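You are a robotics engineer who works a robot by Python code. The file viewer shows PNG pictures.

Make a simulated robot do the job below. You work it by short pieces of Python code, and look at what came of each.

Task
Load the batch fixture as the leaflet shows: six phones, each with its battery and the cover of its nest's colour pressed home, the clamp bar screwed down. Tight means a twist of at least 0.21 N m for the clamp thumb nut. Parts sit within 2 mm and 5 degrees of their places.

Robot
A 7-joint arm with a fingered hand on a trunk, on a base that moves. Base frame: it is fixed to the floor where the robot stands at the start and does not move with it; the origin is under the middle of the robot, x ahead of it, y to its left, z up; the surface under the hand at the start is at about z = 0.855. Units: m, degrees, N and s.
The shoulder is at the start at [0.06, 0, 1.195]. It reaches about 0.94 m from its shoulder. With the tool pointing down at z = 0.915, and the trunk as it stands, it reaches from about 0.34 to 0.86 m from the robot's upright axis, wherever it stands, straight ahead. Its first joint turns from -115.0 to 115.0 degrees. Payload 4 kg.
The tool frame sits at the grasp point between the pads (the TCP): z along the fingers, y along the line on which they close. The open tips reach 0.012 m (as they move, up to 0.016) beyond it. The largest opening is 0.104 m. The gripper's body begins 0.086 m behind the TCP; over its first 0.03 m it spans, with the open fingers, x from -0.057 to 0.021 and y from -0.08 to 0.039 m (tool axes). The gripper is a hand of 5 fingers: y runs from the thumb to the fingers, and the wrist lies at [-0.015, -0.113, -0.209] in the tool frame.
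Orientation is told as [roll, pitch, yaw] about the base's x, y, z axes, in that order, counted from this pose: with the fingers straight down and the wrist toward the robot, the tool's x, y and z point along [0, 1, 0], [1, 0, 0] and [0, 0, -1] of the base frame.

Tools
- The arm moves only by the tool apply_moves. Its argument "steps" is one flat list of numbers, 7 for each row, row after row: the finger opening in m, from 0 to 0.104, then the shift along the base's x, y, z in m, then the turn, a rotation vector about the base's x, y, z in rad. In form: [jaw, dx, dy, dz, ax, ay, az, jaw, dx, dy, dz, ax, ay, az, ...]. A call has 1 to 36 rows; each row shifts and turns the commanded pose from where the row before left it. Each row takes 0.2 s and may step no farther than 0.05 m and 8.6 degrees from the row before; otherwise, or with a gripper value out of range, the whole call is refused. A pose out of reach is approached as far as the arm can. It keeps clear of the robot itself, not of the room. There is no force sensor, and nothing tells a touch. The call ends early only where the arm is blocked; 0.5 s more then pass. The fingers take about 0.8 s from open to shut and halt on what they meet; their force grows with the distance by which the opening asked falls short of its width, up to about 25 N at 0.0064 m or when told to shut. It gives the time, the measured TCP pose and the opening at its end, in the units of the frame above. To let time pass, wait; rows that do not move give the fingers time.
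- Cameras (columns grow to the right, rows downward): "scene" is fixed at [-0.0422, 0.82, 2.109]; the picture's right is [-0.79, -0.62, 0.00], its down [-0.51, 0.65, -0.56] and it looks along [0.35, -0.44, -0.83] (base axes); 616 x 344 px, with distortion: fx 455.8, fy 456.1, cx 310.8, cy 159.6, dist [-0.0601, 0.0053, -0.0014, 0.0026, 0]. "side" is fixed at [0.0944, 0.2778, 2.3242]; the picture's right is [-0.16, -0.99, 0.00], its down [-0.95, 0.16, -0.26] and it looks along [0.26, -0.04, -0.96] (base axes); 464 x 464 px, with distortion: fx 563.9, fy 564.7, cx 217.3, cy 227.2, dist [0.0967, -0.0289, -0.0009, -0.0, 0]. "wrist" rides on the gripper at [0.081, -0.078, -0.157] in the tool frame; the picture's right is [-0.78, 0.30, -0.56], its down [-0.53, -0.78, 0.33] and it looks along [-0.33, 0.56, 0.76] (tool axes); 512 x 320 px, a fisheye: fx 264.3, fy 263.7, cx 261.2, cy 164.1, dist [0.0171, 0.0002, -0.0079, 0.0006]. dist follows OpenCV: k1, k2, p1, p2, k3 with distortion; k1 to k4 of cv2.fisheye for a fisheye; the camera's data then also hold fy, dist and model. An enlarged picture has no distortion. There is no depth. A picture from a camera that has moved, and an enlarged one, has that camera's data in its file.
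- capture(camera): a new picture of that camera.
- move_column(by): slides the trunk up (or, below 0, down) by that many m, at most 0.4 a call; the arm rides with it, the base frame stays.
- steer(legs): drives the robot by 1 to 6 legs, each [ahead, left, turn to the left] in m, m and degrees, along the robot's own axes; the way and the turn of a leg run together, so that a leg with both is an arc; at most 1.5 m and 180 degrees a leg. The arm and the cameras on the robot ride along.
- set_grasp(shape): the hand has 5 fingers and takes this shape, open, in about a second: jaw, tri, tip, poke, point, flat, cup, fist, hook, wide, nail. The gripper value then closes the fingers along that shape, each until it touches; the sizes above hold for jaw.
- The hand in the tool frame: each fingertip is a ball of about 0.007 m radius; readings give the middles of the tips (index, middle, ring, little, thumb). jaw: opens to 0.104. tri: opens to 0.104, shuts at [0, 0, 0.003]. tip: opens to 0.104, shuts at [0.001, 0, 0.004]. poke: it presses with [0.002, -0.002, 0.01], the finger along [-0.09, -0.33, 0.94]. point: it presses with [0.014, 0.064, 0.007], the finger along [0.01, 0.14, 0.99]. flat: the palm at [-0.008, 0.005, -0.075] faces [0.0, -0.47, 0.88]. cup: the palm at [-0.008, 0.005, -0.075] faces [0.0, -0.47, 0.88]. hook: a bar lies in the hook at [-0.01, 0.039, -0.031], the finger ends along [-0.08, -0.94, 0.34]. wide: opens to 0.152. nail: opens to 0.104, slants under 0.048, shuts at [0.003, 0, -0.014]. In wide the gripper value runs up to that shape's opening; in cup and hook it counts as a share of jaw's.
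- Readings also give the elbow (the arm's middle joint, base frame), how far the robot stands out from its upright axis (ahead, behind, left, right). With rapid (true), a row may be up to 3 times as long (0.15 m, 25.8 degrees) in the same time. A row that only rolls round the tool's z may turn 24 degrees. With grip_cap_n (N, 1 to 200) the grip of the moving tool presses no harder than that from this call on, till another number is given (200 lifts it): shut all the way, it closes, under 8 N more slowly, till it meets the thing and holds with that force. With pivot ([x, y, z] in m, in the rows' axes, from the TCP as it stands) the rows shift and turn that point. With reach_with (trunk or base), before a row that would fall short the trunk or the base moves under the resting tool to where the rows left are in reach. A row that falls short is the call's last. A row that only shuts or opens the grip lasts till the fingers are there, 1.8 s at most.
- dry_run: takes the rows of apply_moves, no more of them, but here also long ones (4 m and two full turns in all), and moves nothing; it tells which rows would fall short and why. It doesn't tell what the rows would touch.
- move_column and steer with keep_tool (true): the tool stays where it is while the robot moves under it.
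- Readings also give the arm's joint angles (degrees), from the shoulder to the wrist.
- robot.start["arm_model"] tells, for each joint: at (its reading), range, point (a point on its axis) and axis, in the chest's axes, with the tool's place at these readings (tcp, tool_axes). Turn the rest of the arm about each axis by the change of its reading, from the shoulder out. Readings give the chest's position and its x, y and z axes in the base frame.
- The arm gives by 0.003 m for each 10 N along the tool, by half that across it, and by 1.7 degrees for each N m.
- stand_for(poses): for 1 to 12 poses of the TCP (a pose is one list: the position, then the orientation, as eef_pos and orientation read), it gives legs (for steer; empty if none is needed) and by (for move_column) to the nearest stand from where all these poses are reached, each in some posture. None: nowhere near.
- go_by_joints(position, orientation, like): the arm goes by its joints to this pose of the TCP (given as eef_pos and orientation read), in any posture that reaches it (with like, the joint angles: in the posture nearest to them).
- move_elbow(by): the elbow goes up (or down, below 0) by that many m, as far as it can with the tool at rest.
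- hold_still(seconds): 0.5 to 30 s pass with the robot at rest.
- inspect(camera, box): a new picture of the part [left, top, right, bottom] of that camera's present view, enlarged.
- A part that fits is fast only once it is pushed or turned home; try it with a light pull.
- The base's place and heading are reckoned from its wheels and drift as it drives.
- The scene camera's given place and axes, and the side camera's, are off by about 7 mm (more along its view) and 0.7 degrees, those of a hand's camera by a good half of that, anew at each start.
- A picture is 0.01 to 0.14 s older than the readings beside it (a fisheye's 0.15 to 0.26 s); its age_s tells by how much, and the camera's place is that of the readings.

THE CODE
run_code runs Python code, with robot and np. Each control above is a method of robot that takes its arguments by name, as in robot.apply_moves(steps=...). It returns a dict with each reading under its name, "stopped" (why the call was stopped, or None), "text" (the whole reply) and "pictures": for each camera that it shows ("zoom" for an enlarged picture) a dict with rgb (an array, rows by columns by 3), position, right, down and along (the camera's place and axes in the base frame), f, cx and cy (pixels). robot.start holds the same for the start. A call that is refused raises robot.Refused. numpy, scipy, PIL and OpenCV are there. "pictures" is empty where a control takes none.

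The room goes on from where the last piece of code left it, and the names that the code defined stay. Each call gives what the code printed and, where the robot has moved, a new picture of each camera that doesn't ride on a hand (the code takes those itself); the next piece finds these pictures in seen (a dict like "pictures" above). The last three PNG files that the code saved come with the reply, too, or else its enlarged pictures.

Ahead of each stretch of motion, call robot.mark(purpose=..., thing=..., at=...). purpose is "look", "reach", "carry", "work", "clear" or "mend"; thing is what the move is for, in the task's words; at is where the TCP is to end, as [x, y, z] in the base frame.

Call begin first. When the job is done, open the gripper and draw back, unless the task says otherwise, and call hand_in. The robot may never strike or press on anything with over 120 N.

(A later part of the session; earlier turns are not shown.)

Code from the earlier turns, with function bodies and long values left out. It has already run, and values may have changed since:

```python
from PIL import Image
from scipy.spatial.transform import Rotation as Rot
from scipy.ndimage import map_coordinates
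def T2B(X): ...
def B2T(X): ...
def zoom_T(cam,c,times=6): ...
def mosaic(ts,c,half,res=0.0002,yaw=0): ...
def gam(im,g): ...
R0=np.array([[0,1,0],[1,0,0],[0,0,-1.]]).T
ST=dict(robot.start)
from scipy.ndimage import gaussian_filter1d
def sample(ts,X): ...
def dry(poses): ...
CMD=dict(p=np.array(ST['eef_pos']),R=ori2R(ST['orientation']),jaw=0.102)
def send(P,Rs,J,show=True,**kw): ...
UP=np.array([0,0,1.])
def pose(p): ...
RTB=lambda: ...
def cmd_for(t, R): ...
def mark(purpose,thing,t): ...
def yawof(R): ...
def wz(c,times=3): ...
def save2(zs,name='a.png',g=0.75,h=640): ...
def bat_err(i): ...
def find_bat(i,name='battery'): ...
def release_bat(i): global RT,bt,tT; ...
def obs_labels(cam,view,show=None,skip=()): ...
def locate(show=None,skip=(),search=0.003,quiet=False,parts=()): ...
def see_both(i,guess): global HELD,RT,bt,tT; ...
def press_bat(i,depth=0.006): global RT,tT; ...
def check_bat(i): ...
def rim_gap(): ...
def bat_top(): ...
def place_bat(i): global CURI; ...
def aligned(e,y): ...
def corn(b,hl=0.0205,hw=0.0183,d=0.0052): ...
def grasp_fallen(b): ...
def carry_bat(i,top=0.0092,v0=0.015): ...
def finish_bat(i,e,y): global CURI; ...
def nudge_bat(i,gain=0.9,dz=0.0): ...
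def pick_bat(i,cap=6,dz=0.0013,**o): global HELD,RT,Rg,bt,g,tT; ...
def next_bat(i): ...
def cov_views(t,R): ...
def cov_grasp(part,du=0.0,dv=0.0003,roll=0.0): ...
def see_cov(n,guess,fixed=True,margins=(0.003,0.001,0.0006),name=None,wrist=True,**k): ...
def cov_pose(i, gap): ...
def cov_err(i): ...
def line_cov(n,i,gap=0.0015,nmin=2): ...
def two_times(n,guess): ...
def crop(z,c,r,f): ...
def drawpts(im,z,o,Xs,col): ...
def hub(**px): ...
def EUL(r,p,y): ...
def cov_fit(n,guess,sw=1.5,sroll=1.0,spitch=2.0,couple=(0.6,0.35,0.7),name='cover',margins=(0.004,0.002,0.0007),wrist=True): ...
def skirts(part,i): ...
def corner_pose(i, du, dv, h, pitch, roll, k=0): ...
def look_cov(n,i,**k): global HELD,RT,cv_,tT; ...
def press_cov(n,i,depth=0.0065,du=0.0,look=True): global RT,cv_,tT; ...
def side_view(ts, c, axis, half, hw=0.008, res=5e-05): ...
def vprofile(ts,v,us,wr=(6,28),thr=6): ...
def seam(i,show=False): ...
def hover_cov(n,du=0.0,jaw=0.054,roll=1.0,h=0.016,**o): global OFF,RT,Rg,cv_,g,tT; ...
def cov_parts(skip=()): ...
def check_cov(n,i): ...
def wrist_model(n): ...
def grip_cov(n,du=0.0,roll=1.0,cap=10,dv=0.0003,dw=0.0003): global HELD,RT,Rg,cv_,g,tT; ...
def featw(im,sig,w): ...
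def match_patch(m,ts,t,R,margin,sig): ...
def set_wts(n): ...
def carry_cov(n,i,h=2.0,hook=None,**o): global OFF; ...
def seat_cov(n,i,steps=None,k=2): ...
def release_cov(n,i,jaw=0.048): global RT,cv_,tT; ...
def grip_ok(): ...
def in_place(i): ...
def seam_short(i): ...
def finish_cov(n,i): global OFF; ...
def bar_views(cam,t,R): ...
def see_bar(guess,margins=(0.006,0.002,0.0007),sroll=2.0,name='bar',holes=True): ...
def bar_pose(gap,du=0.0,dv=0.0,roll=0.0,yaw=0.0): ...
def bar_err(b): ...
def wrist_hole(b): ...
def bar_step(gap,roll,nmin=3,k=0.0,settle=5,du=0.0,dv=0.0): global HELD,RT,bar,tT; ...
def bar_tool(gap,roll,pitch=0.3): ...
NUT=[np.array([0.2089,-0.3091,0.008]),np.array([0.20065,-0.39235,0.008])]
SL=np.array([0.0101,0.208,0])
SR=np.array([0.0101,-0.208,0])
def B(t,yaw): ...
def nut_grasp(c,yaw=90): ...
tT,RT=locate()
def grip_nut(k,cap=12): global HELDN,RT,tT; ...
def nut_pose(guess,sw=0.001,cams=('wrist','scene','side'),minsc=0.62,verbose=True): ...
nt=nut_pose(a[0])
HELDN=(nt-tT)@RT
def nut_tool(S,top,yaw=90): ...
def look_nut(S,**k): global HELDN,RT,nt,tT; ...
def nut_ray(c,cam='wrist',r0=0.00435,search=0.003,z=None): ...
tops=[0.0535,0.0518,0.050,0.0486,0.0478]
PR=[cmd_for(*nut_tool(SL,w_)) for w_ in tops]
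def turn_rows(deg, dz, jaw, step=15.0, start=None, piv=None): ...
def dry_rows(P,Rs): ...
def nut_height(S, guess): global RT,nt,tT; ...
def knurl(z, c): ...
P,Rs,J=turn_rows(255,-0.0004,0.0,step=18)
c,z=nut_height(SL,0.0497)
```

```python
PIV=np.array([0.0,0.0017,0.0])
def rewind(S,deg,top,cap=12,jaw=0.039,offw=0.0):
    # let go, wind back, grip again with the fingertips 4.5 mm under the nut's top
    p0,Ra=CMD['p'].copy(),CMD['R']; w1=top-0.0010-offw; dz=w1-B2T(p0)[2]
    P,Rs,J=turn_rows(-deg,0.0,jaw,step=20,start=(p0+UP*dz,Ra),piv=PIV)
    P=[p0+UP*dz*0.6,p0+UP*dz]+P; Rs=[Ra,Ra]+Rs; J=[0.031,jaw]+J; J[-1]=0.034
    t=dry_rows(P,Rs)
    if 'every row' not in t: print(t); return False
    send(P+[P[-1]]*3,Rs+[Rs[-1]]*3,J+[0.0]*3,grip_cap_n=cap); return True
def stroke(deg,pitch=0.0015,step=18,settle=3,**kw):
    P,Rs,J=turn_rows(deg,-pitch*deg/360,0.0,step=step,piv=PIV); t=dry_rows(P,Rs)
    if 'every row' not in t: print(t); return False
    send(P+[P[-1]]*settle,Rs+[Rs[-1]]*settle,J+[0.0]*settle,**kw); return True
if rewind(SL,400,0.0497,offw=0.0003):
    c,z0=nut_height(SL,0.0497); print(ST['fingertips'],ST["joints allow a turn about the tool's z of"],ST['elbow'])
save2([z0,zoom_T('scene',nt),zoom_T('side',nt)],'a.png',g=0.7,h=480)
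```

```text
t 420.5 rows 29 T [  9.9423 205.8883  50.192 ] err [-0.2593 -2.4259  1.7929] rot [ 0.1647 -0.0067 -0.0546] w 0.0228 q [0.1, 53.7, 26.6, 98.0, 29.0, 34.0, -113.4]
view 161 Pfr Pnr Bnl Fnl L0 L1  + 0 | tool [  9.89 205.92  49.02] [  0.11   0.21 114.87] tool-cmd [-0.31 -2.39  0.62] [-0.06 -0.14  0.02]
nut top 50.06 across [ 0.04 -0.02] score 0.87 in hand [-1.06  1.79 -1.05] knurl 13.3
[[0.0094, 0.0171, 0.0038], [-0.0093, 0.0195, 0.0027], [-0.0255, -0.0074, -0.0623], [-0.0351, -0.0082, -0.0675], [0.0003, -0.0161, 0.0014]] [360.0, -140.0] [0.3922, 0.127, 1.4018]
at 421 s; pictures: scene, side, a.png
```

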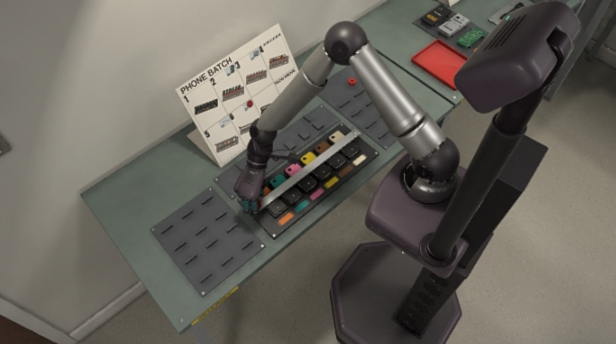

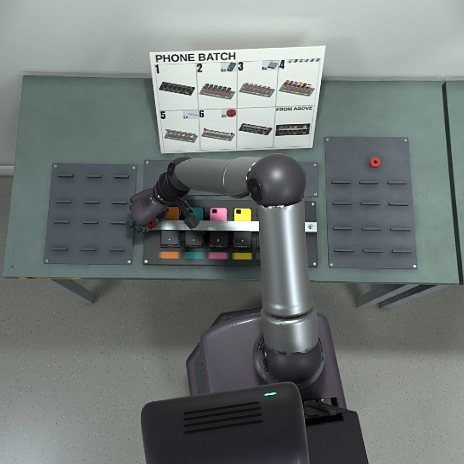

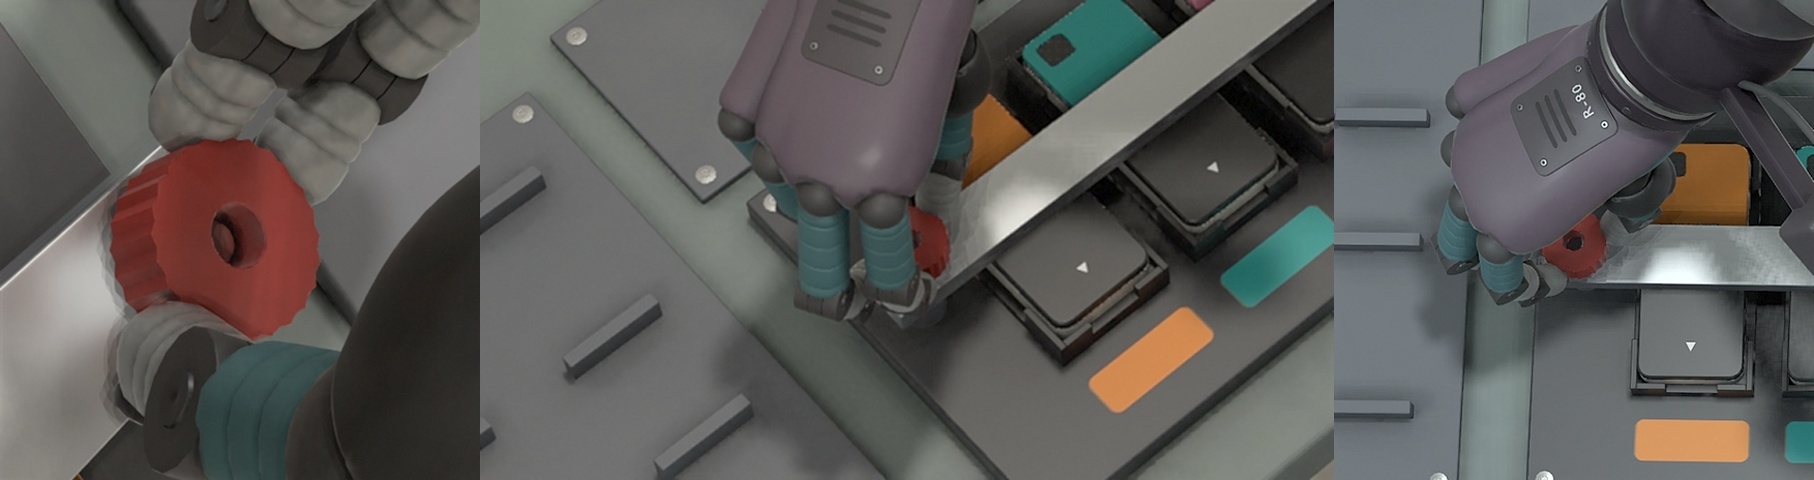

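```python
if stroke(400):
    c,z=nut_height(SL,0.0482); print(ST['fingertips'],ST["joints allow a turn about the tool's z of"],ST['elbow'])
save2([z,zoom_T('scene',nt),zoom_T('side',nt)],'a.png',g=0.7,h=480)
```

```text
t 426.4 rows 29 T [ 10.1487 207.6483  47.792 ] err [ 1.1058 -0.5675  1.0586] rot [ 0.0987  0.0649 -0.1547] w 0.0201 q [5.9, 51.7, 35.4, 113.0, 152.4, 3.5, 154.9]
view 162 Pnr Fnl L0  + 0 | tool [  8.82 206.1   47.16] [ 0.04  0.21 74.72] tool-cmd [-0.22 -2.12  0.42] [ 0.13 -0.17 -0.14]
nut top 48.33 across [ 0.01 -0.01] score 0.88 in hand [-0.73  2.17 -1.18] knurl 3.5
[[0.0107, 0.0173, 0.0034], [-0.0093, 0.0195, 0.0027], [-0.0252, -0.0042, -0.0652], [-0.037, -0.0051, -0.0696], [0.0001, -0.017, 0.0035]] [10.0, -360.0] [0.3808, 0.0993, 1.4097]
at 426 s; pictures: scene, side, a.png
```

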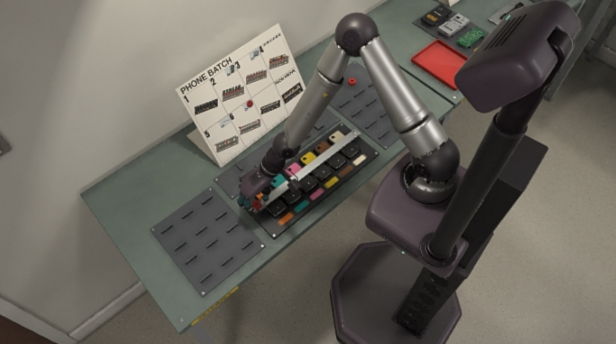

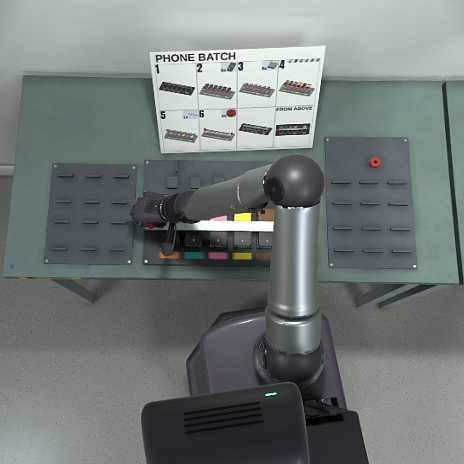

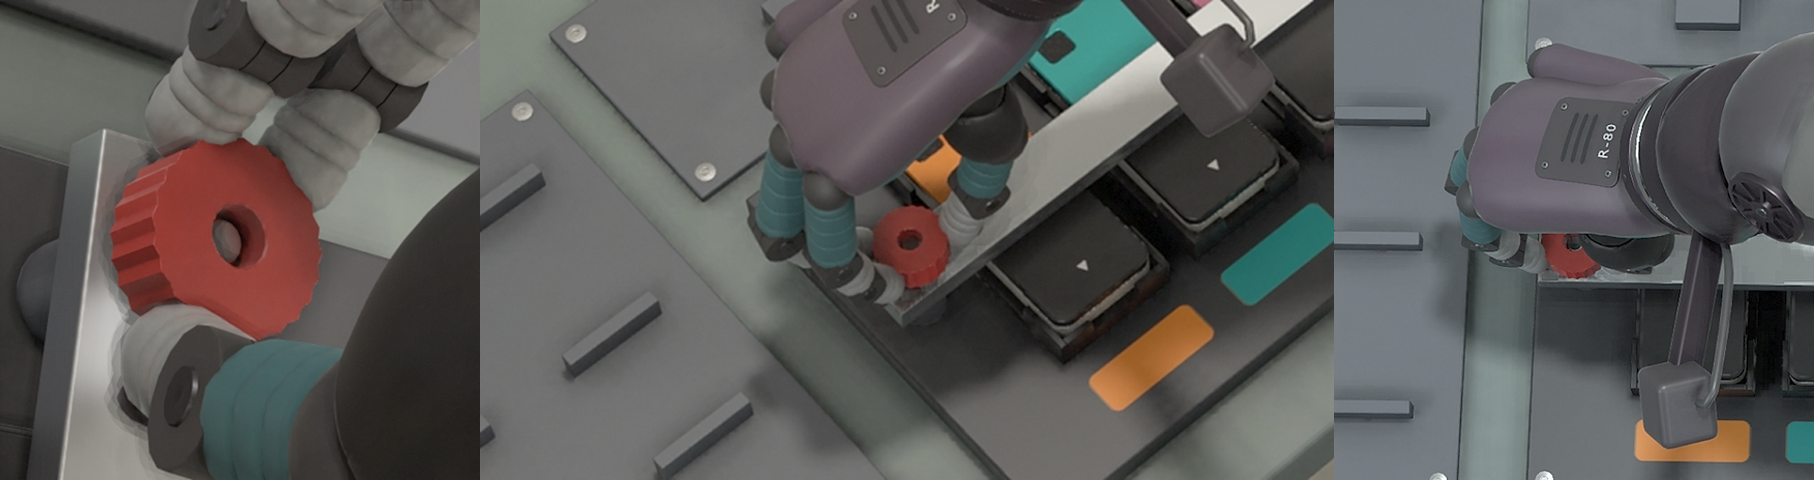

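```python
PIV=np.array([-0.0003,0.0018,0.0])
if rewind(SL,500,0.0482,offw=0.0004):
    c,z0=nut_height(SL,0.0483); print(ST['fingertips'],ST["joints allow a turn about the tool's z of"],ST['elbow'])
    if ST['gripper_width']<0.025 and stroke(500,pitch=0.00125):
        c,z=nut_height(SL,0.0466); print(ST['fingertips'],ST["joints allow a turn about the tool's z of"],ST['elbow'])
save2([z0,z,zoom_T('scene',nt)],'a.png',g=0.7,h=480)
```

```text
t 435.7 rows 34 T [ 12.0384 207.8698  48.292 ] err [ 0.5871 -2.7875  1.5091] rot [-0.0366  0.4219 -0.0554] w 0.0194 q [-18.9, 67.6, 27.8, 66.4, -17.1, 87.9, -159.2]
view 163 Bnl Ffl Fnl  + 0 | tool [ 11.68 207.79  46.97] [   0.1    -0.58 -145.25] tool-cmd [ 0.23 -2.87  0.19] [-0.21 -0.35 -0.11]
nut top 48.36 across [0.01 0.06] score 0.93 in hand [-1.07  1.19 -1.38] knurl 13.3
[[0.009, 0.0175, 0.0033], [-0.0088, 0.0182, 0.0038], [-0.0248, -0.0056, -0.0638], [-0.0356, -0.0066, -0.0687], [0.0, -0.0188, 0.0028]] [360.0, -40.0] [0.4142, 0.2319, 1.33]
t 442.6 rows 34 T [  8.2136 206.5059  45.892 ] err [-0.8293 -1.7099  0.8281] rot [ 0.2655 -0.0838 -0.0541] w 0.0201 q [5.8, 51.7, 35.3, 113.0, 152.3, 3.7, 154.9]
view 164 Pnr Fnl L0  + 0 | tool [  7.47 206.92  44.77] [-0.08  0.21 74.9 ] tool-cmd [-1.57 -1.29 -0.29] [ 0.01 -0.17  0.05]
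nut top 46.75 across [-0.07  0.13] score 0.9 in hand [-2.26  1.72 -1.98] knurl 5.1
[[0.0094, 0.0164, 0.004], [-0.0088, 0.0182, 0.0038], [-0.0252, -0.0039, -0.0651], [-0.037, -0.0048, -0.0703], [0.0001, -0.0166, 0.0032]] [10.0, -360.0] [0.3848, 0.1009, 1.4116]
at 443 s; pictures: scene, side, a.png
```

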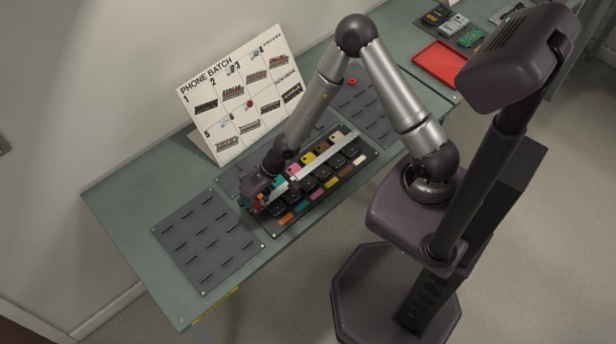

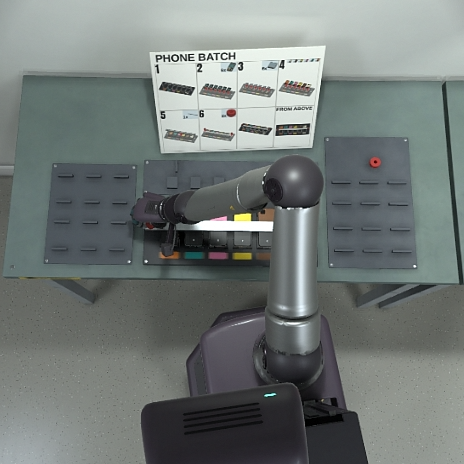

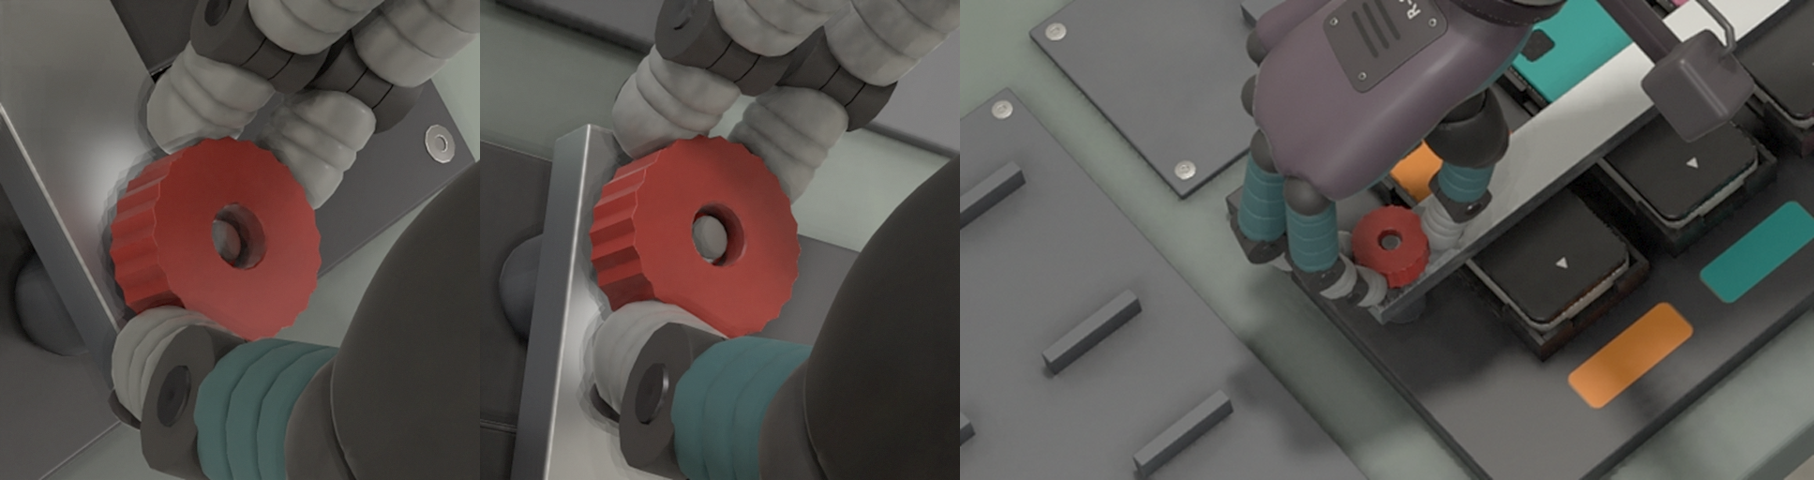

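```python
PIV=np.array([-0.0007,0.0017,0.0])
if rewind(SL,520,0.0466,offw=0.0):
    c,z0=nut_height(SL,0.0467); print(ST['fingertips'],ST["joints allow a turn about the tool's z of"],ST['elbow'])
    if ST['gripper_width']<0.025 and stroke(390,pitch=0.00115):
        c,z=nut_height(SL,0.0454); print(ST['fingertips'],ST["joints allow a turn about the tool's z of"],ST['elbow'])
save2([z0,z,zoom_T('scene',nt)],'a.png',g=0.7,h=480)
```

```text
t 452.0 rows 35 T [ 11.5768 208.1967  43.692 ] err [-0.137  -2.4642 -1.8908] rot [0.0121 0.4956 0.1428] w 0.0235 q [-22.4, 67.6, 28.4, 67.6, -27.0, 89.6, -171.7]
view 165 Bnl Ffl  + 0 | tool [ 10.8  208.24  44.03] [  -0.23   -0.48 -124.85] tool-cmd [-0.92 -2.42 -1.55] [-0.44 -0.15  0.3 ]
nut top 46.93 across [ 0.01 -0.05] score 0.95 in hand [-0.45  0.62 -2.89] knurl 6.4
[[0.0094, 0.0164, 0.004], [-0.0077, 0.0173, 0.0032], [-0.024, -0.0067, -0.0643], [-0.0354, -0.0079, -0.0687], [-0.0001, -0.019, 0.0022]] [360.0, -20.0] [0.4083, 0.2476, 1.3286]
t 457.7 rows 28 T [ 11.9045 204.4991  43.692 ] err [-0.0951 -5.2541 -0.6511] rot [-0.6259  0.5083  0.1494] w 0.021 q [-2.3, 82.6, 63.1, 66.6, 135.5, -95.8, 44.8]
view 166 Ffl  + 0 | tool [ 11.42 204.89  43.53] [   0.67   -0.91 -154.86] tool-cmd [-0.58 -4.86 -0.82] [ 0.32 -0.74  0.29]
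nut top 46.73 across [-0.04 -0.11] score 0.94 in hand [-3.34 -0.07 -3.25] knurl 4.7
[[0.0088, 0.0133, 0.0021], [-0.0098, 0.017, 0.0034], [-0.0256, -0.0038, -0.0664], [-0.0377, -0.0048, -0.0698], [0.0055, -0.0164, 0.0026]] [140.0, -360.0] [0.4582, 0.1408, 1.2413]
at 458 s; pictures: scene, side, a.png
```

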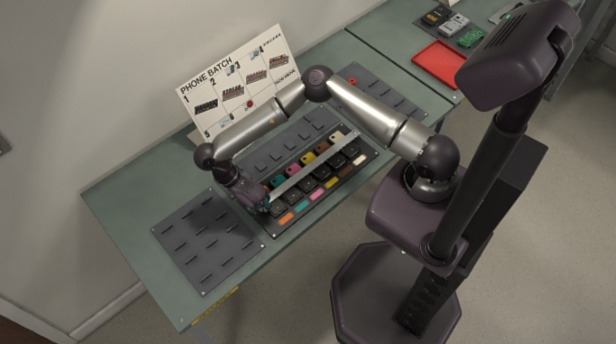

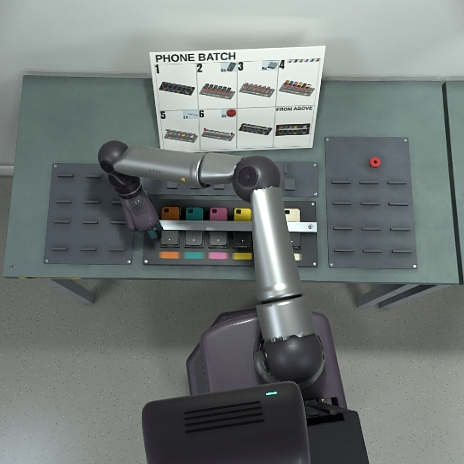

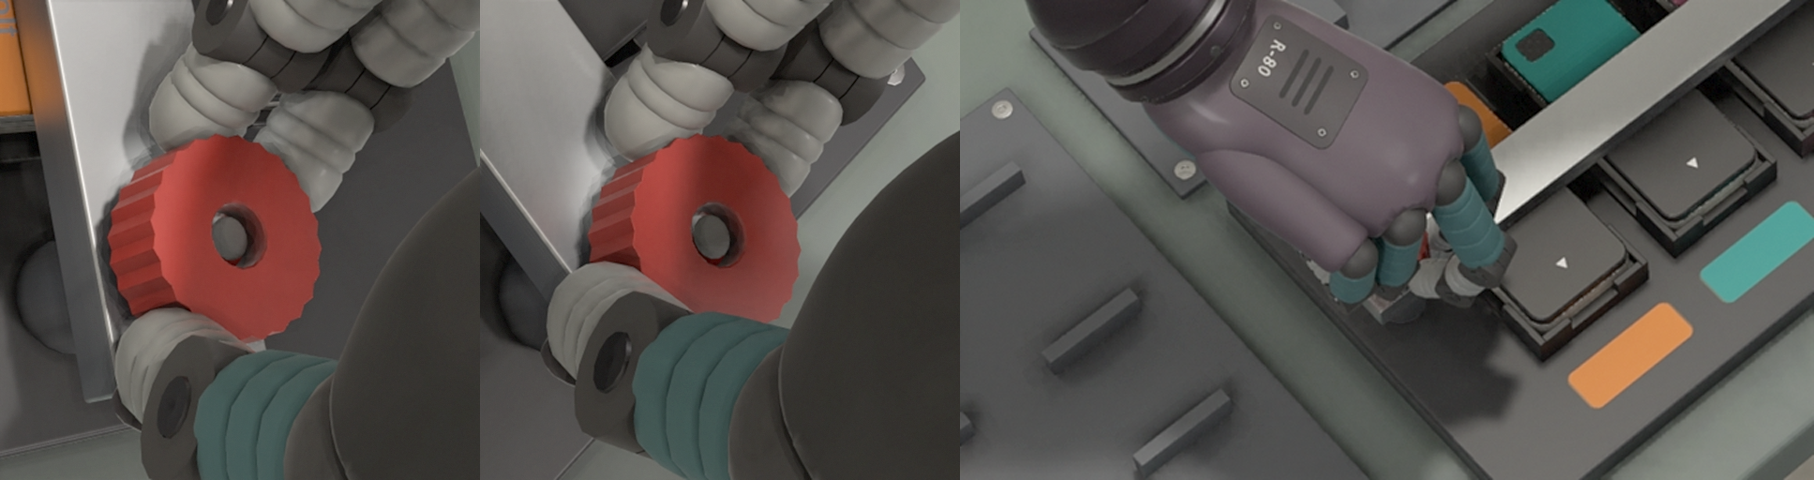

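```python
def nut_abs(z,c):
    # phase of the teeth in the table's axes
    return round((knurl(z,c)+yawof(RT@R0.T))%15,1)
print('before',nut_abs(z,c))
mark('work','tighten the first thumb nut',np.r_[SL[:2],0.0452])
p0,Ra=CMD['p'].copy(),CMD['R']
Rt_=RTB().T@Ra; tgt=np.r_[SL[:2],0.0467-0.0016]-Rt_@np.array([0,0.0015,0])-np.array([-0.0003,-0.0024,-0.0008]); p1=T2B(tgt)
print('shift',(p1-p0)@RTB()*1e3)
send([p0,(p0+p1)/2,p1,p1,p1,p1,p1],[Ra]*7,[0.031,0.034,0.034,0.0,0.0,0.0,0.0],grip_cap_n=200)
c,z0=nut_height(SL,0.0467); print('gripped',nut_abs(z0,c),ST['fingertips'])
PIV=np.array([0,0.0015,0])
stroke(14,pitch=0,step=5,settle=4)
c,z=nut_height(SL,0.0467); print('after 14',nut_abs(z,c),ST['fingertips'])
save2([z0,z,zoom_T('scene',nt)],'a.png',g=0.7,h=480)
```

```text
before 14.8
shift [-0.2384  1.2773  1.5523]
t 461.1 rows 7 T [ 10.8674 208.7856  44.092 ] err [-0.8937 -2.2448 -1.8034] rot [-0.3178  0.3208  0.0471] w 0.019 q [-2.5, 82.5, 63.2, 66.5, 135.5, -95.5, 44.8]
view 167 Ffl  + 0 | tool [ 11.87 208.59  43.23] [   0.47   -0.41 -154.84] tool-cmd [ 0.11 -2.44 -2.67] [ 0.12 -0.23  0.3 ]
nut top 45.9 across [-0.02 -0.07] score 0.88 in hand [-0.2   1.87 -2.66] knurl 5.0
gripped 0.2 [[0.0087, 0.0165, 0.0025], [-0.0086, 0.0175, 0.0042], [-0.0252, -0.0059, -0.064], [-0.0382, -0.0065, -0.0705], [-0.0009, -0.0167, 0.0026]]
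t 463.0 rows 8 T [ 13.2912 207.0695  44.292 ] err [ 1.418  -3.613  -1.6058] rot [-0.1988  0.3827  0.5465] w 0.0181 q [1.3, 82.3, 63.7, 68.7, 139.4, -89.8, 54.5]
view 168 Pnr Ffl  + 0 | tool [ 12.18 207.11  43.37] [   0.44   -0.39 -168.44] tool-cmd [ 0.31 -3.57 -2.52] [ 0.07 -0.3   0.7 ]
nut top 45.94 across [-0.02 -0.03] score 0.87 in hand [-1.27  1.88 -2.56] knurl 2.8
after 14 14.4 [[0.0087, 0.016, 0.0028], [-0.0079, 0.0177, 0.004], [-0.0251, -0.0036, -0.0659], [-0.0368, -0.0056, -0.0702], [-0.0048, -0.0157, 0.0014]]
at 463 s; pictures: scene, side, a.png
```

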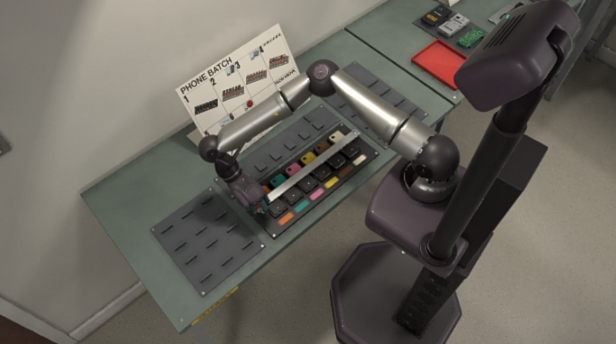

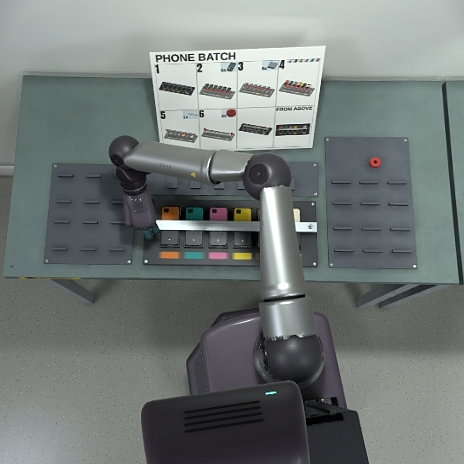

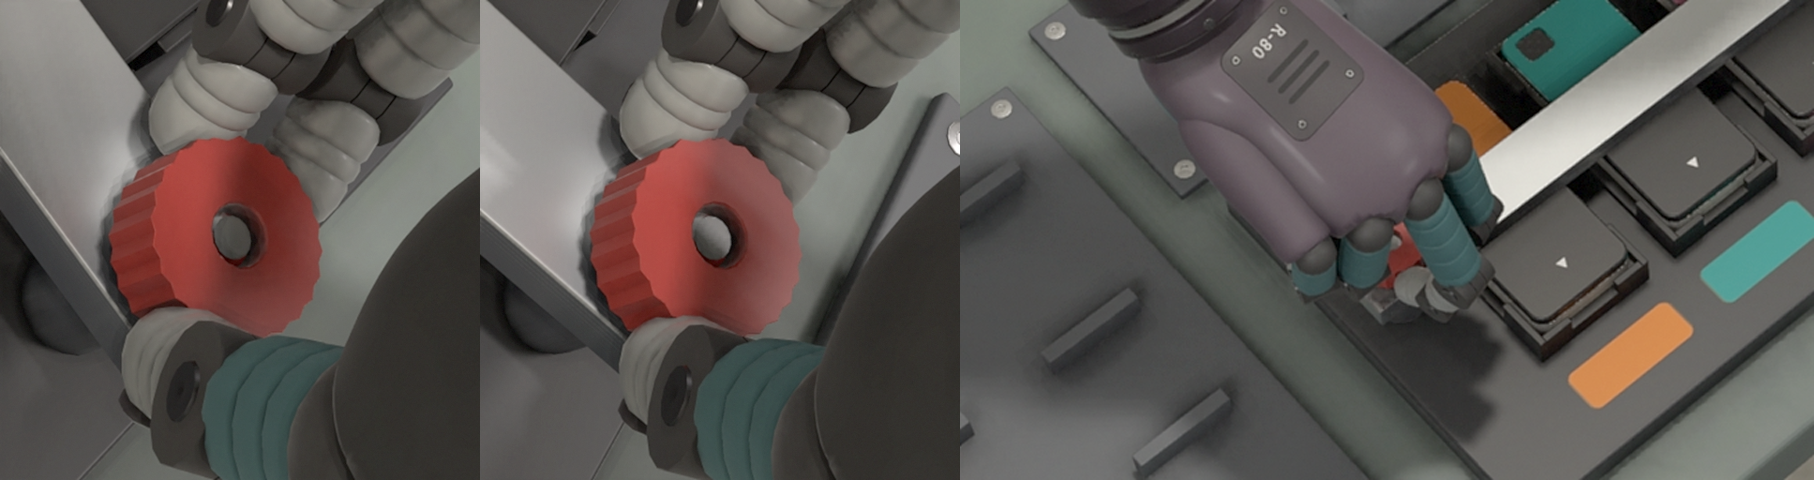

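```python
def tip_depth(z,c):
    # how far the stud's tip lies under the nut's top, from its parallax in the hole
    X,r,sc,_=nut_ray(c,'wrist',z=z,search=0.0015); d=X-B2T(pose(z)[0]); k=d[:2]/-d[2]; e=k/np.linalg.norm(k)
    s=np.arange(-0.006,0.006,0.00002); P_=np.array([X+np.r_[e*a+np.array([-e[1],e[0]])*b,0] for a in s for b in (-0.0004,0,0.0004)])
    v=sample([z],P_).reshape(len(s),3,3).mean(1); g=v[:,1]/v[:,0]; g=gaussian_filter1d(g,3); i=np.where(g>0.75)[0]
    if len(i)==0: return None
    return round((0.003-s[i.max()])/np.linalg.norm(k)*1e3,2)
print('tip depth',tip_depth(z0,c),tip_depth(z,c))
stroke(14,pitch=0,step=5,settle=4)
c,z1=nut_height(SL,0.046); print('after 28',nut_abs(z1,c),ST['fingertips'],tip_depth(z1,c))
Image.fromarray(np.hstack([gam(mosaic([q],c,0.018,0.00006),0.6) for q in (z0,z,z1)])).save('a.png')
```

```text
tip depth 1.42 1.28
t 464.7 rows 8 T [ 11.2204 210.875   44.092 ] err [-0.6773  0.5573 -1.8082] rot [0.2033 0.2984 0.645 ] w 0.0181 q [5.5, 81.6, 64.0, 72.3, 142.8, -82.1, 64.5]
view 169 Ffl Fnl L0 L2  + 0 | tool [ 12.   209.94  43.97] [  0.27  -0.24 177.47] tool-cmd [ 0.1  -0.38 -1.93] [-0.11 -0.25  0.62]
nut top 46.05 across [0.06 0.05] score 0.88 in hand [ 2.03  1.82 -2.06] knurl 8.3
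after 28 5.8 [[0.0082, 0.0181, 0.0028], [-0.0104, 0.0153, 0.0024], [-0.0251, -0.0036, -0.0659], [-0.0368, -0.0056, -0.0702], [-0.0028, -0.0158, 0.0035]] 1.1
at 465 s; pictures: scene, side, a.png
```

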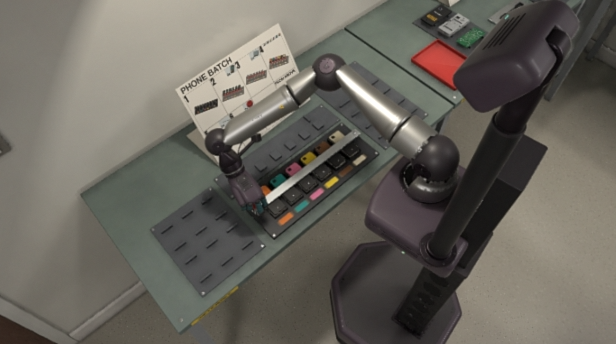

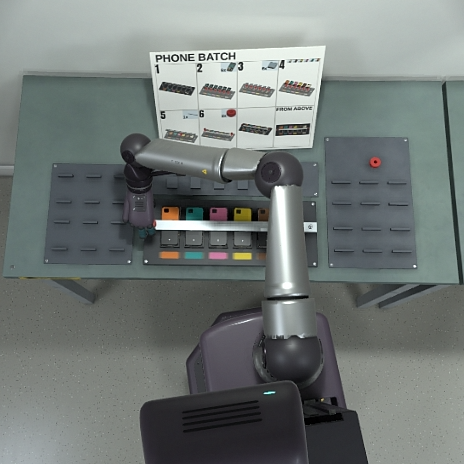

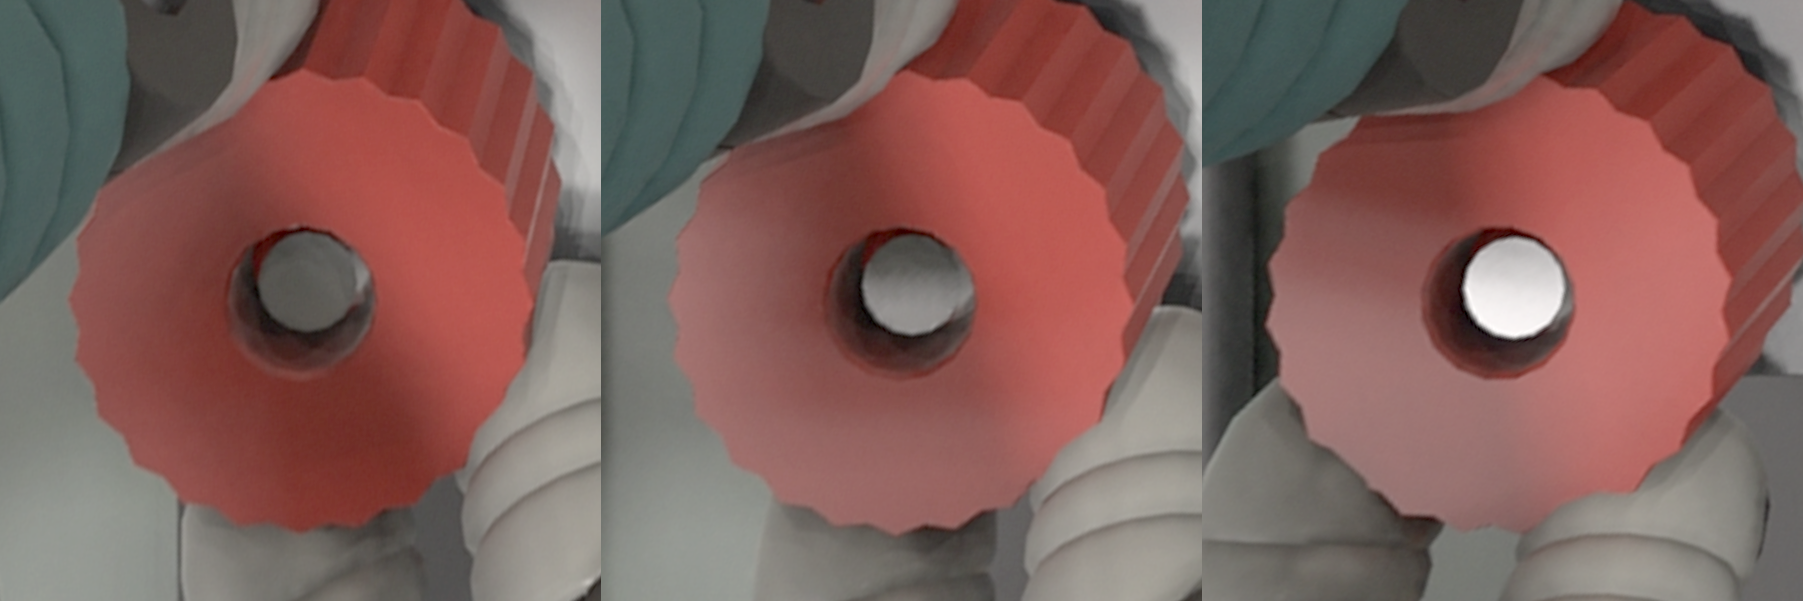

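```python
stroke(14,pitch=0,step=5,settle=4)
c,z2=nut_height(SL,0.046); print('after 42',nut_abs(z2,c),ST['fingertips'],tip_depth(z2,c),ST["joints allow a turn about the tool's z of"])
Image.fromarray(np.hstack([gam(mosaic([q],c,0.018,0.00006),0.6) for q in (z,z1,z2)])).save('a.png')
```

```text
t 466.4 rows 8 T [ 13.0772 207.1343  44.692 ] err [ 1.2439 -2.8235 -1.2107] rot [-0.0035  0.4208  0.6454] w 0.0181 q [9.8, 80.7, 63.8, 76.8, 145.2, -73.6, 74.2]
view 170 Ffl Fnl L0 L1 L2  + 0 | tool [ 12.04 207.    44.  ] [  0.35  -0.39 163.71] tool-cmd [ 0.21 -2.96 -1.9 ] [-0.03 -0.49  0.86]
nut top 46.01 across [0.01 0.01] score 0.92 in hand [-0.41  2.16 -2.  ] knurl 6.5
after 42 5.2 [[0.0089, 0.0169, 0.0029], [-0.01, 0.0169, 0.0038], [-0.0251, -0.0036, -0.0659], [-0.0368, -0.0056, -0.0702], [0.0004, -0.0161, 0.0029]] 1.21 [100.0, -360.0]
at 466 s; pictures: scene, side, a.png
```

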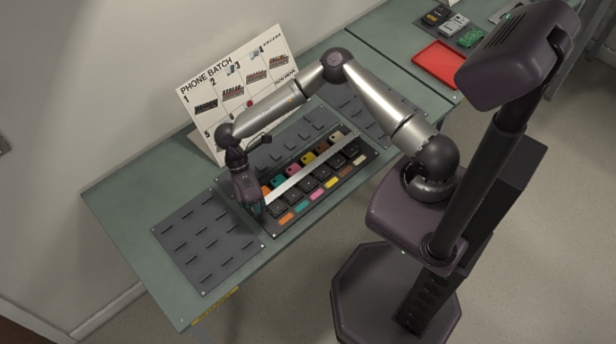

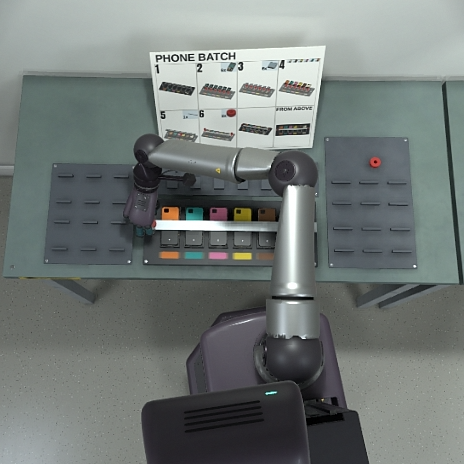

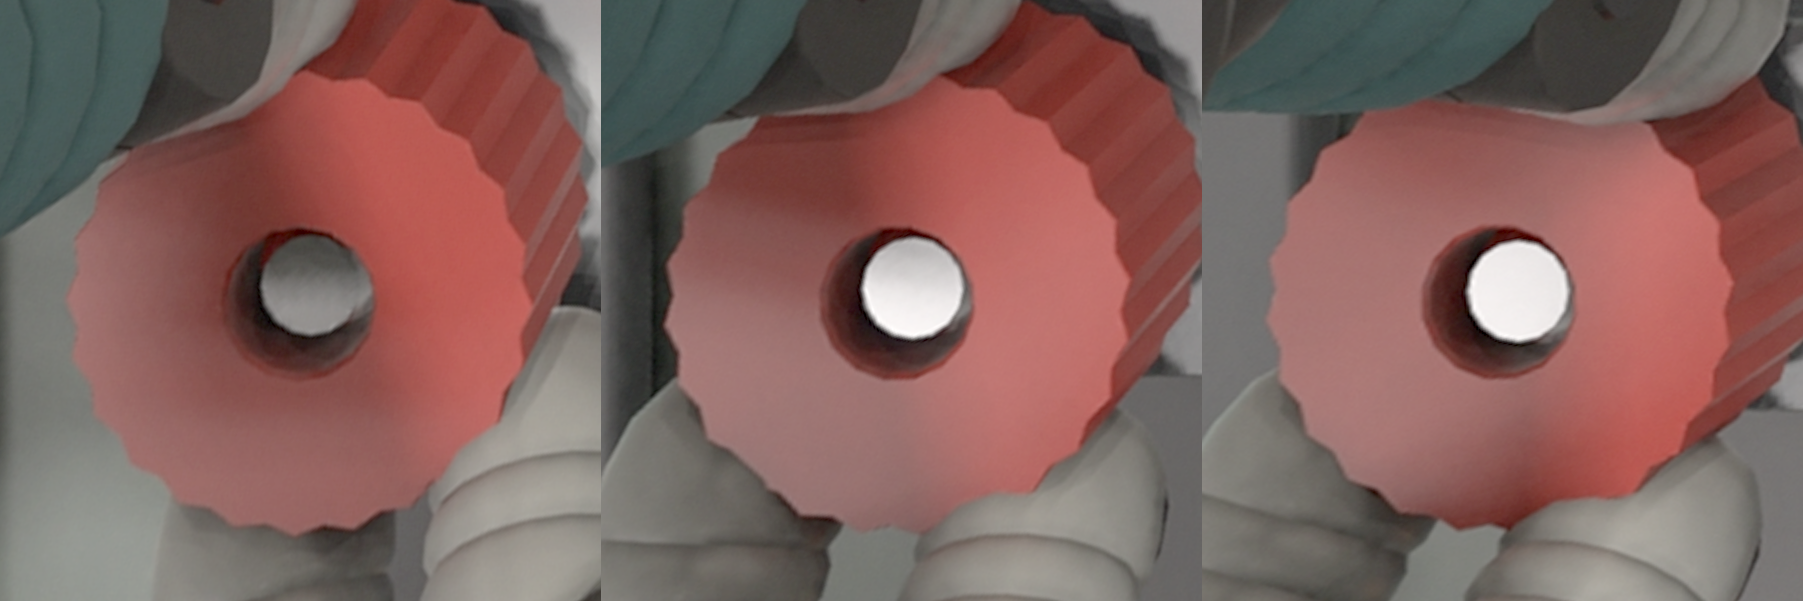

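```python
def hole_harm(z,c):
    X,r,sc,_=nut_ray(c,'wrist',z=z,search=0.0015); im=mosaic([z],X,0.006,0.00003).astype(np.float32); red=im[...,0]-0.5*(im[...,1]+im[...,2])*0.6
    a=np.radians(np.arange(0,360,1.0)); rr=np.arange(128,170,0.25)
    v=map_coordinates(red,[200-np.outer(np.cos(a),rr),200-np.outer(np.sin(a),rr)],order=1); d=gaussian_filter1d(v,6,axis=1,order=1)
    i=np.argmax(d,1); w_=d.max(1); e=np.array([(lambda s:(d[k,s].clip(0)**2*rr[s]).sum()/(d[k,s].clip(0)**2).sum())(slice(max(j-20,0),j+21)) for k,j in enumerate(i)])
    e=e-gaussian_filter1d(e,14,mode='wrap'); e=np.clip(e,-3,3); w_=w_/w_.mean()
    out={}
    for n in (12,14,16,18,20,24):
        ph=(e*w_*np.exp(-1j*n*a)).mean()*2; out[n]=(round(abs(ph)*0.03,3),round(float(-np.degrees(np.angle(ph))/n%(360/n)),1))
    return out
for nm,q in (('0',z0),('14',z),('28',z1),('42',z2)): print(nm,hole_harm(q,c))
Image.fromarray(np.hstack([gam(mosaic([q],c,0.006,0.000025),0.6) for q in (z0,z,z1,z2)])).save('a.png')
```

```text
0 {12: (np.float64(0.014), 13.6), 14: (np.float64(0.016), 23.9), 16: (np.float64(0.029), 22.0), 18: (np.float64(0.008), 15.1), 20: (np.float64(0.009), 0.6), 24: (np.float64(0.004), 12.6)}
14 {12: (np.float64(0.008), 25.9), 14: (np.float64(0.026), 3.3), 16: (np.float64(0.019), 21.5), 18: (np.float64(0.007), 3.5), 20: (np.float64(0.009), 8.9), 24: (np.float64(0.006), 13.5)}
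28 {12: (np.float64(0.005), 0.8), 14: (np.float64(0.006), 12.9), 16: (np.float64(0.036), 13.2), 18: (np.float64(0.004), 0.4), 20: (np.float64(0.014), 10.6), 24: (np.float64(0.01), 12.2)}
42 {12: (np.float64(0.007), 15.1), 14: (np.float64(0.008), 22.6), 16: (np.float64(0.027), 10.9), 18: (np.float64(0.008), 16.9), 20: (np.float64(0.015), 2.9), 24: (np.float64(0.007), 12.4)}
at 466 s; pictures: a.png
```

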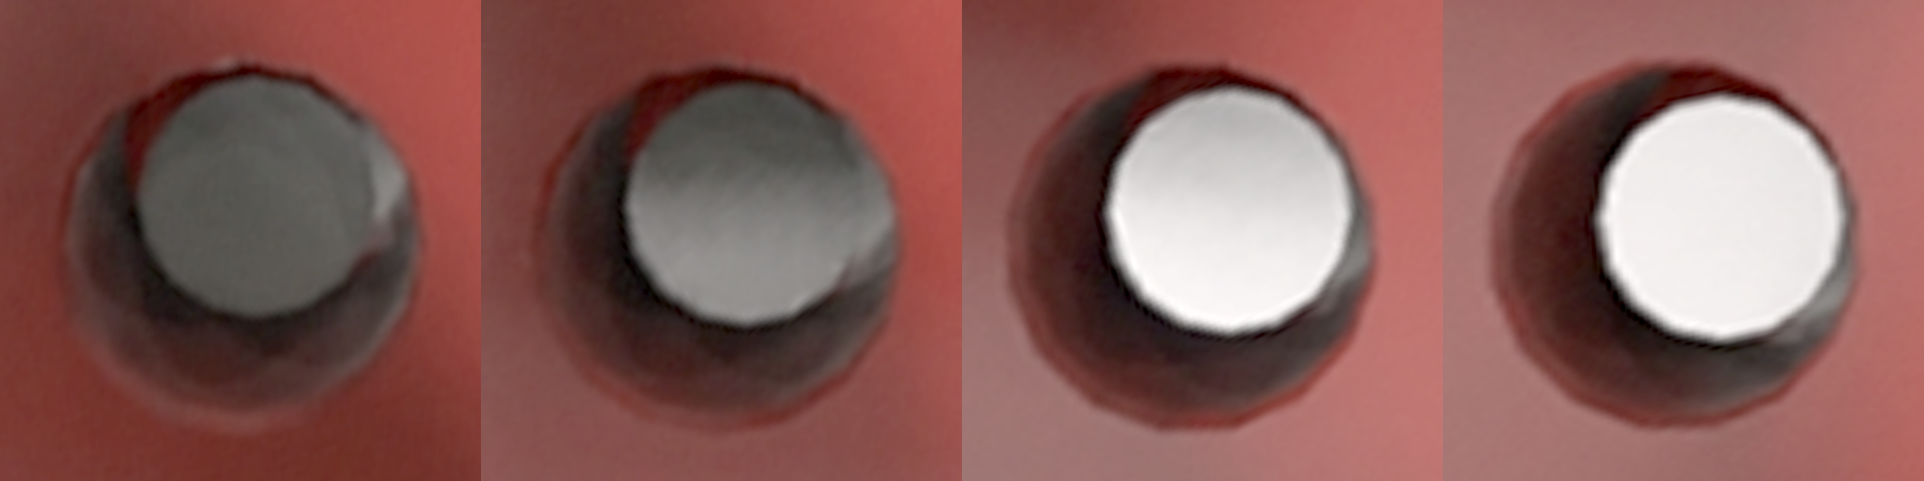

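```python
y_now=-196.3
def lin(a,b,ya,yb,n): return [B(np.array(a)+(np.array(b)-np.array(a))*k/n,ya+(yb-ya)*k/n) for k in range(1,n+1)]
N=NUT[1]
for yp,ys in ((90,215),(60,215),(90,250)):
    poses=[B(SL+[0,0,0.09],y_now)]+lin(SL+[0,0,0.12],N+[0,0,0.09],y_now,yp,8)+[B(N,yp),B(N+[0,0,0.08],yp)]+lin(N+[0,0,0.09],SR+[0,0,0.09],yp,ys,5)+[B(SR+[0,0,0.05],ys)]
    print(yp,ys,dry(poses).split('\n')[0][:260])
```

```text
90 215 would fall short: row 8, 9, 10, 11, 12, 13, 14, 15, 16 (row 8: joint 7 at its end (1 is at the shoulder); short by 0.073 m and 33.0 degrees; another posture of the arm reaches the last pose; with reach_with the robot looks for a place from which the rows are i
60 215 would fall short: row 8, 9, 10, 11, 12, 13, 14, 15, 16 (row 8: joint 7 at its end (1 is at the shoulder); short by 0.03 m and 12.0 degrees; another posture of the arm reaches the last pose; with reach_with the robot looks for a place from which the rows are in
90 250 would fall short: row 8, 9, 10, 11, 12, 13, 14, 15 (row 8: joint 7 at its end (1 is at the shoulder); short by 0.073 m and 33.0 degrees; another posture of the arm reaches the last pose; with reach_with the robot looks for a place from which the rows are in re
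at 466 s; pictures: scene, side
```

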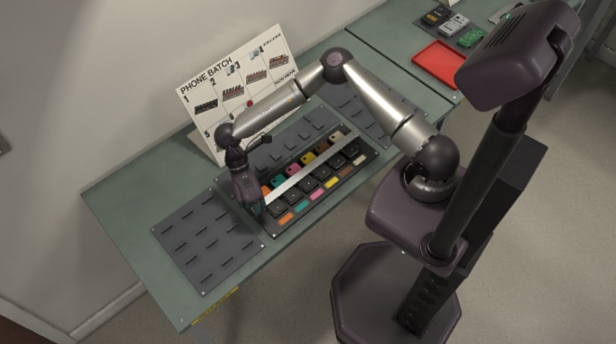

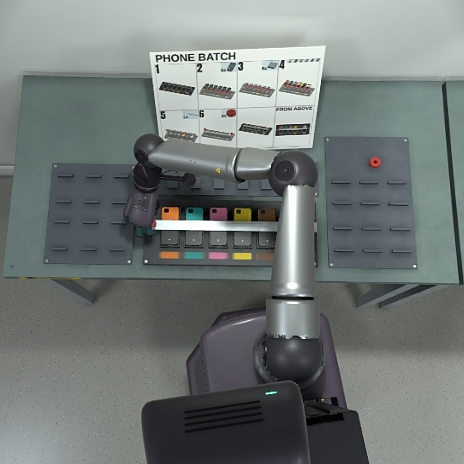

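```python
import re
def first_short(poses):
    t=dry(poses).split('\n')[0]
    if 'every row' in t: return None,''
    return int(re.search(r'row (\d+)',t).group(1)),re.search(r'\((.*?);',t).group(1)
def to_nut(yp,frac,n=8):
    a,b=SL+[0,0,0.11],N+[0,0,0.09]
    return [B(SL+[0,0,0.09],y_now)]+[B(a+(b-a)*k/n,y_now+(yp-y_now)*min(1,k/n/frac)) for k in range(1,n+1)]+[B(N,yp),B(N+[0,0,0.08],yp)]
for yp,frac in ((0,1),(20,1),(-30,1),(60,0.6),(90,0.6),(90,0.4),(90,0.25),(0,0.5)):
    for y1 in (yp,yp+60):
        pre=to_nut(yp,frac)+lin(N+[0,0,0.09],SR+[0,0,0.09],yp,y1,3)
        ys=list(range(y1+20,y1+301,20)); k,why=first_short(pre+[B(SR+[0,0,0.07],y) for y in ys])
        print('pick',yp,'frac',frac,'arrive',y1,'->', 'ok all' if k is None else (f'short on the way row {k}' if k<=len(pre) else f'ccw limit before {ys[k-len(pre)-1]}'),why)
```

```text
pick 0 frac 1 arrive 0 -> ccw limit before 240 row 26: joint 6, 7 at its end (1 is at the shoulder)
pick 0 frac 1 arrive 60 -> short on the way row 12 row 12: joint 7 at its end (1 is at the shoulder)
pick 20 frac 1 arrive 20 -> short on the way row 9 row 9: joint 7 at its end (1 is at the shoulder)
pick 20 frac 1 arrive 80 -> short on the way row 9 row 9: joint 7 at its end (1 is at the shoulder)
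pick -30 frac 1 arrive -30 -> ccw limit before 250 row 28: joint 6, 7 at its end (1 is at the shoulder)
pick -30 frac 1 arrive 30 -> ccw limit before 50 row 15: joint 7 at its end (1 is at the shoulder)
pick 60 frac 0.6 arrive 60 -> ccw limit before 240 row 23: joint 6, 7 at its end (1 is at the shoulder)
pick 60 frac 0.6 arrive 120 -> ccw limit before 240 row 20: joint 6, 7 at its end (1 is at the shoulder)
pick 90 frac 0.6 arrive 90 -> ccw limit before 250 row 22: joint 6, 7 at its end (1 is at the shoulder)
pick 90 frac 0.6 arrive 150 -> ccw limit before 250 row 19: joint 6, 7 at its end (1 is at the shoulder)
pick 90 frac 0.4 arrive 90 -> ccw limit before 250 row 22: joint 6, 7 at its end (1 is at the shoulder)
pick 90 frac 0.4 arrive 150 -> ccw limit before 250 row 19: joint 6, 7 at its end (1 is at the shoulder)
pick 90 frac 0.25 arrive 90 -> ccw limit before 250 row 22: joint 6, 7 at its end (1 is at the shoulder)
pick 90 frac 0.25 arrive 150 -> ccw limit before 250 row 19: joint 6, 7 at its end (1 is at the shoulder)
pick 0 frac 0.5 arrive 0 -> ccw limit before 240 row 26: joint 6, 7 at its end (1 is at the shoulder)
pick 0 frac 0.5 arrive 60 -> short on the way row 12 row 12: joint 7 at its end (1 is at the shoulder)
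at 466 s; pictures: scene, side
```

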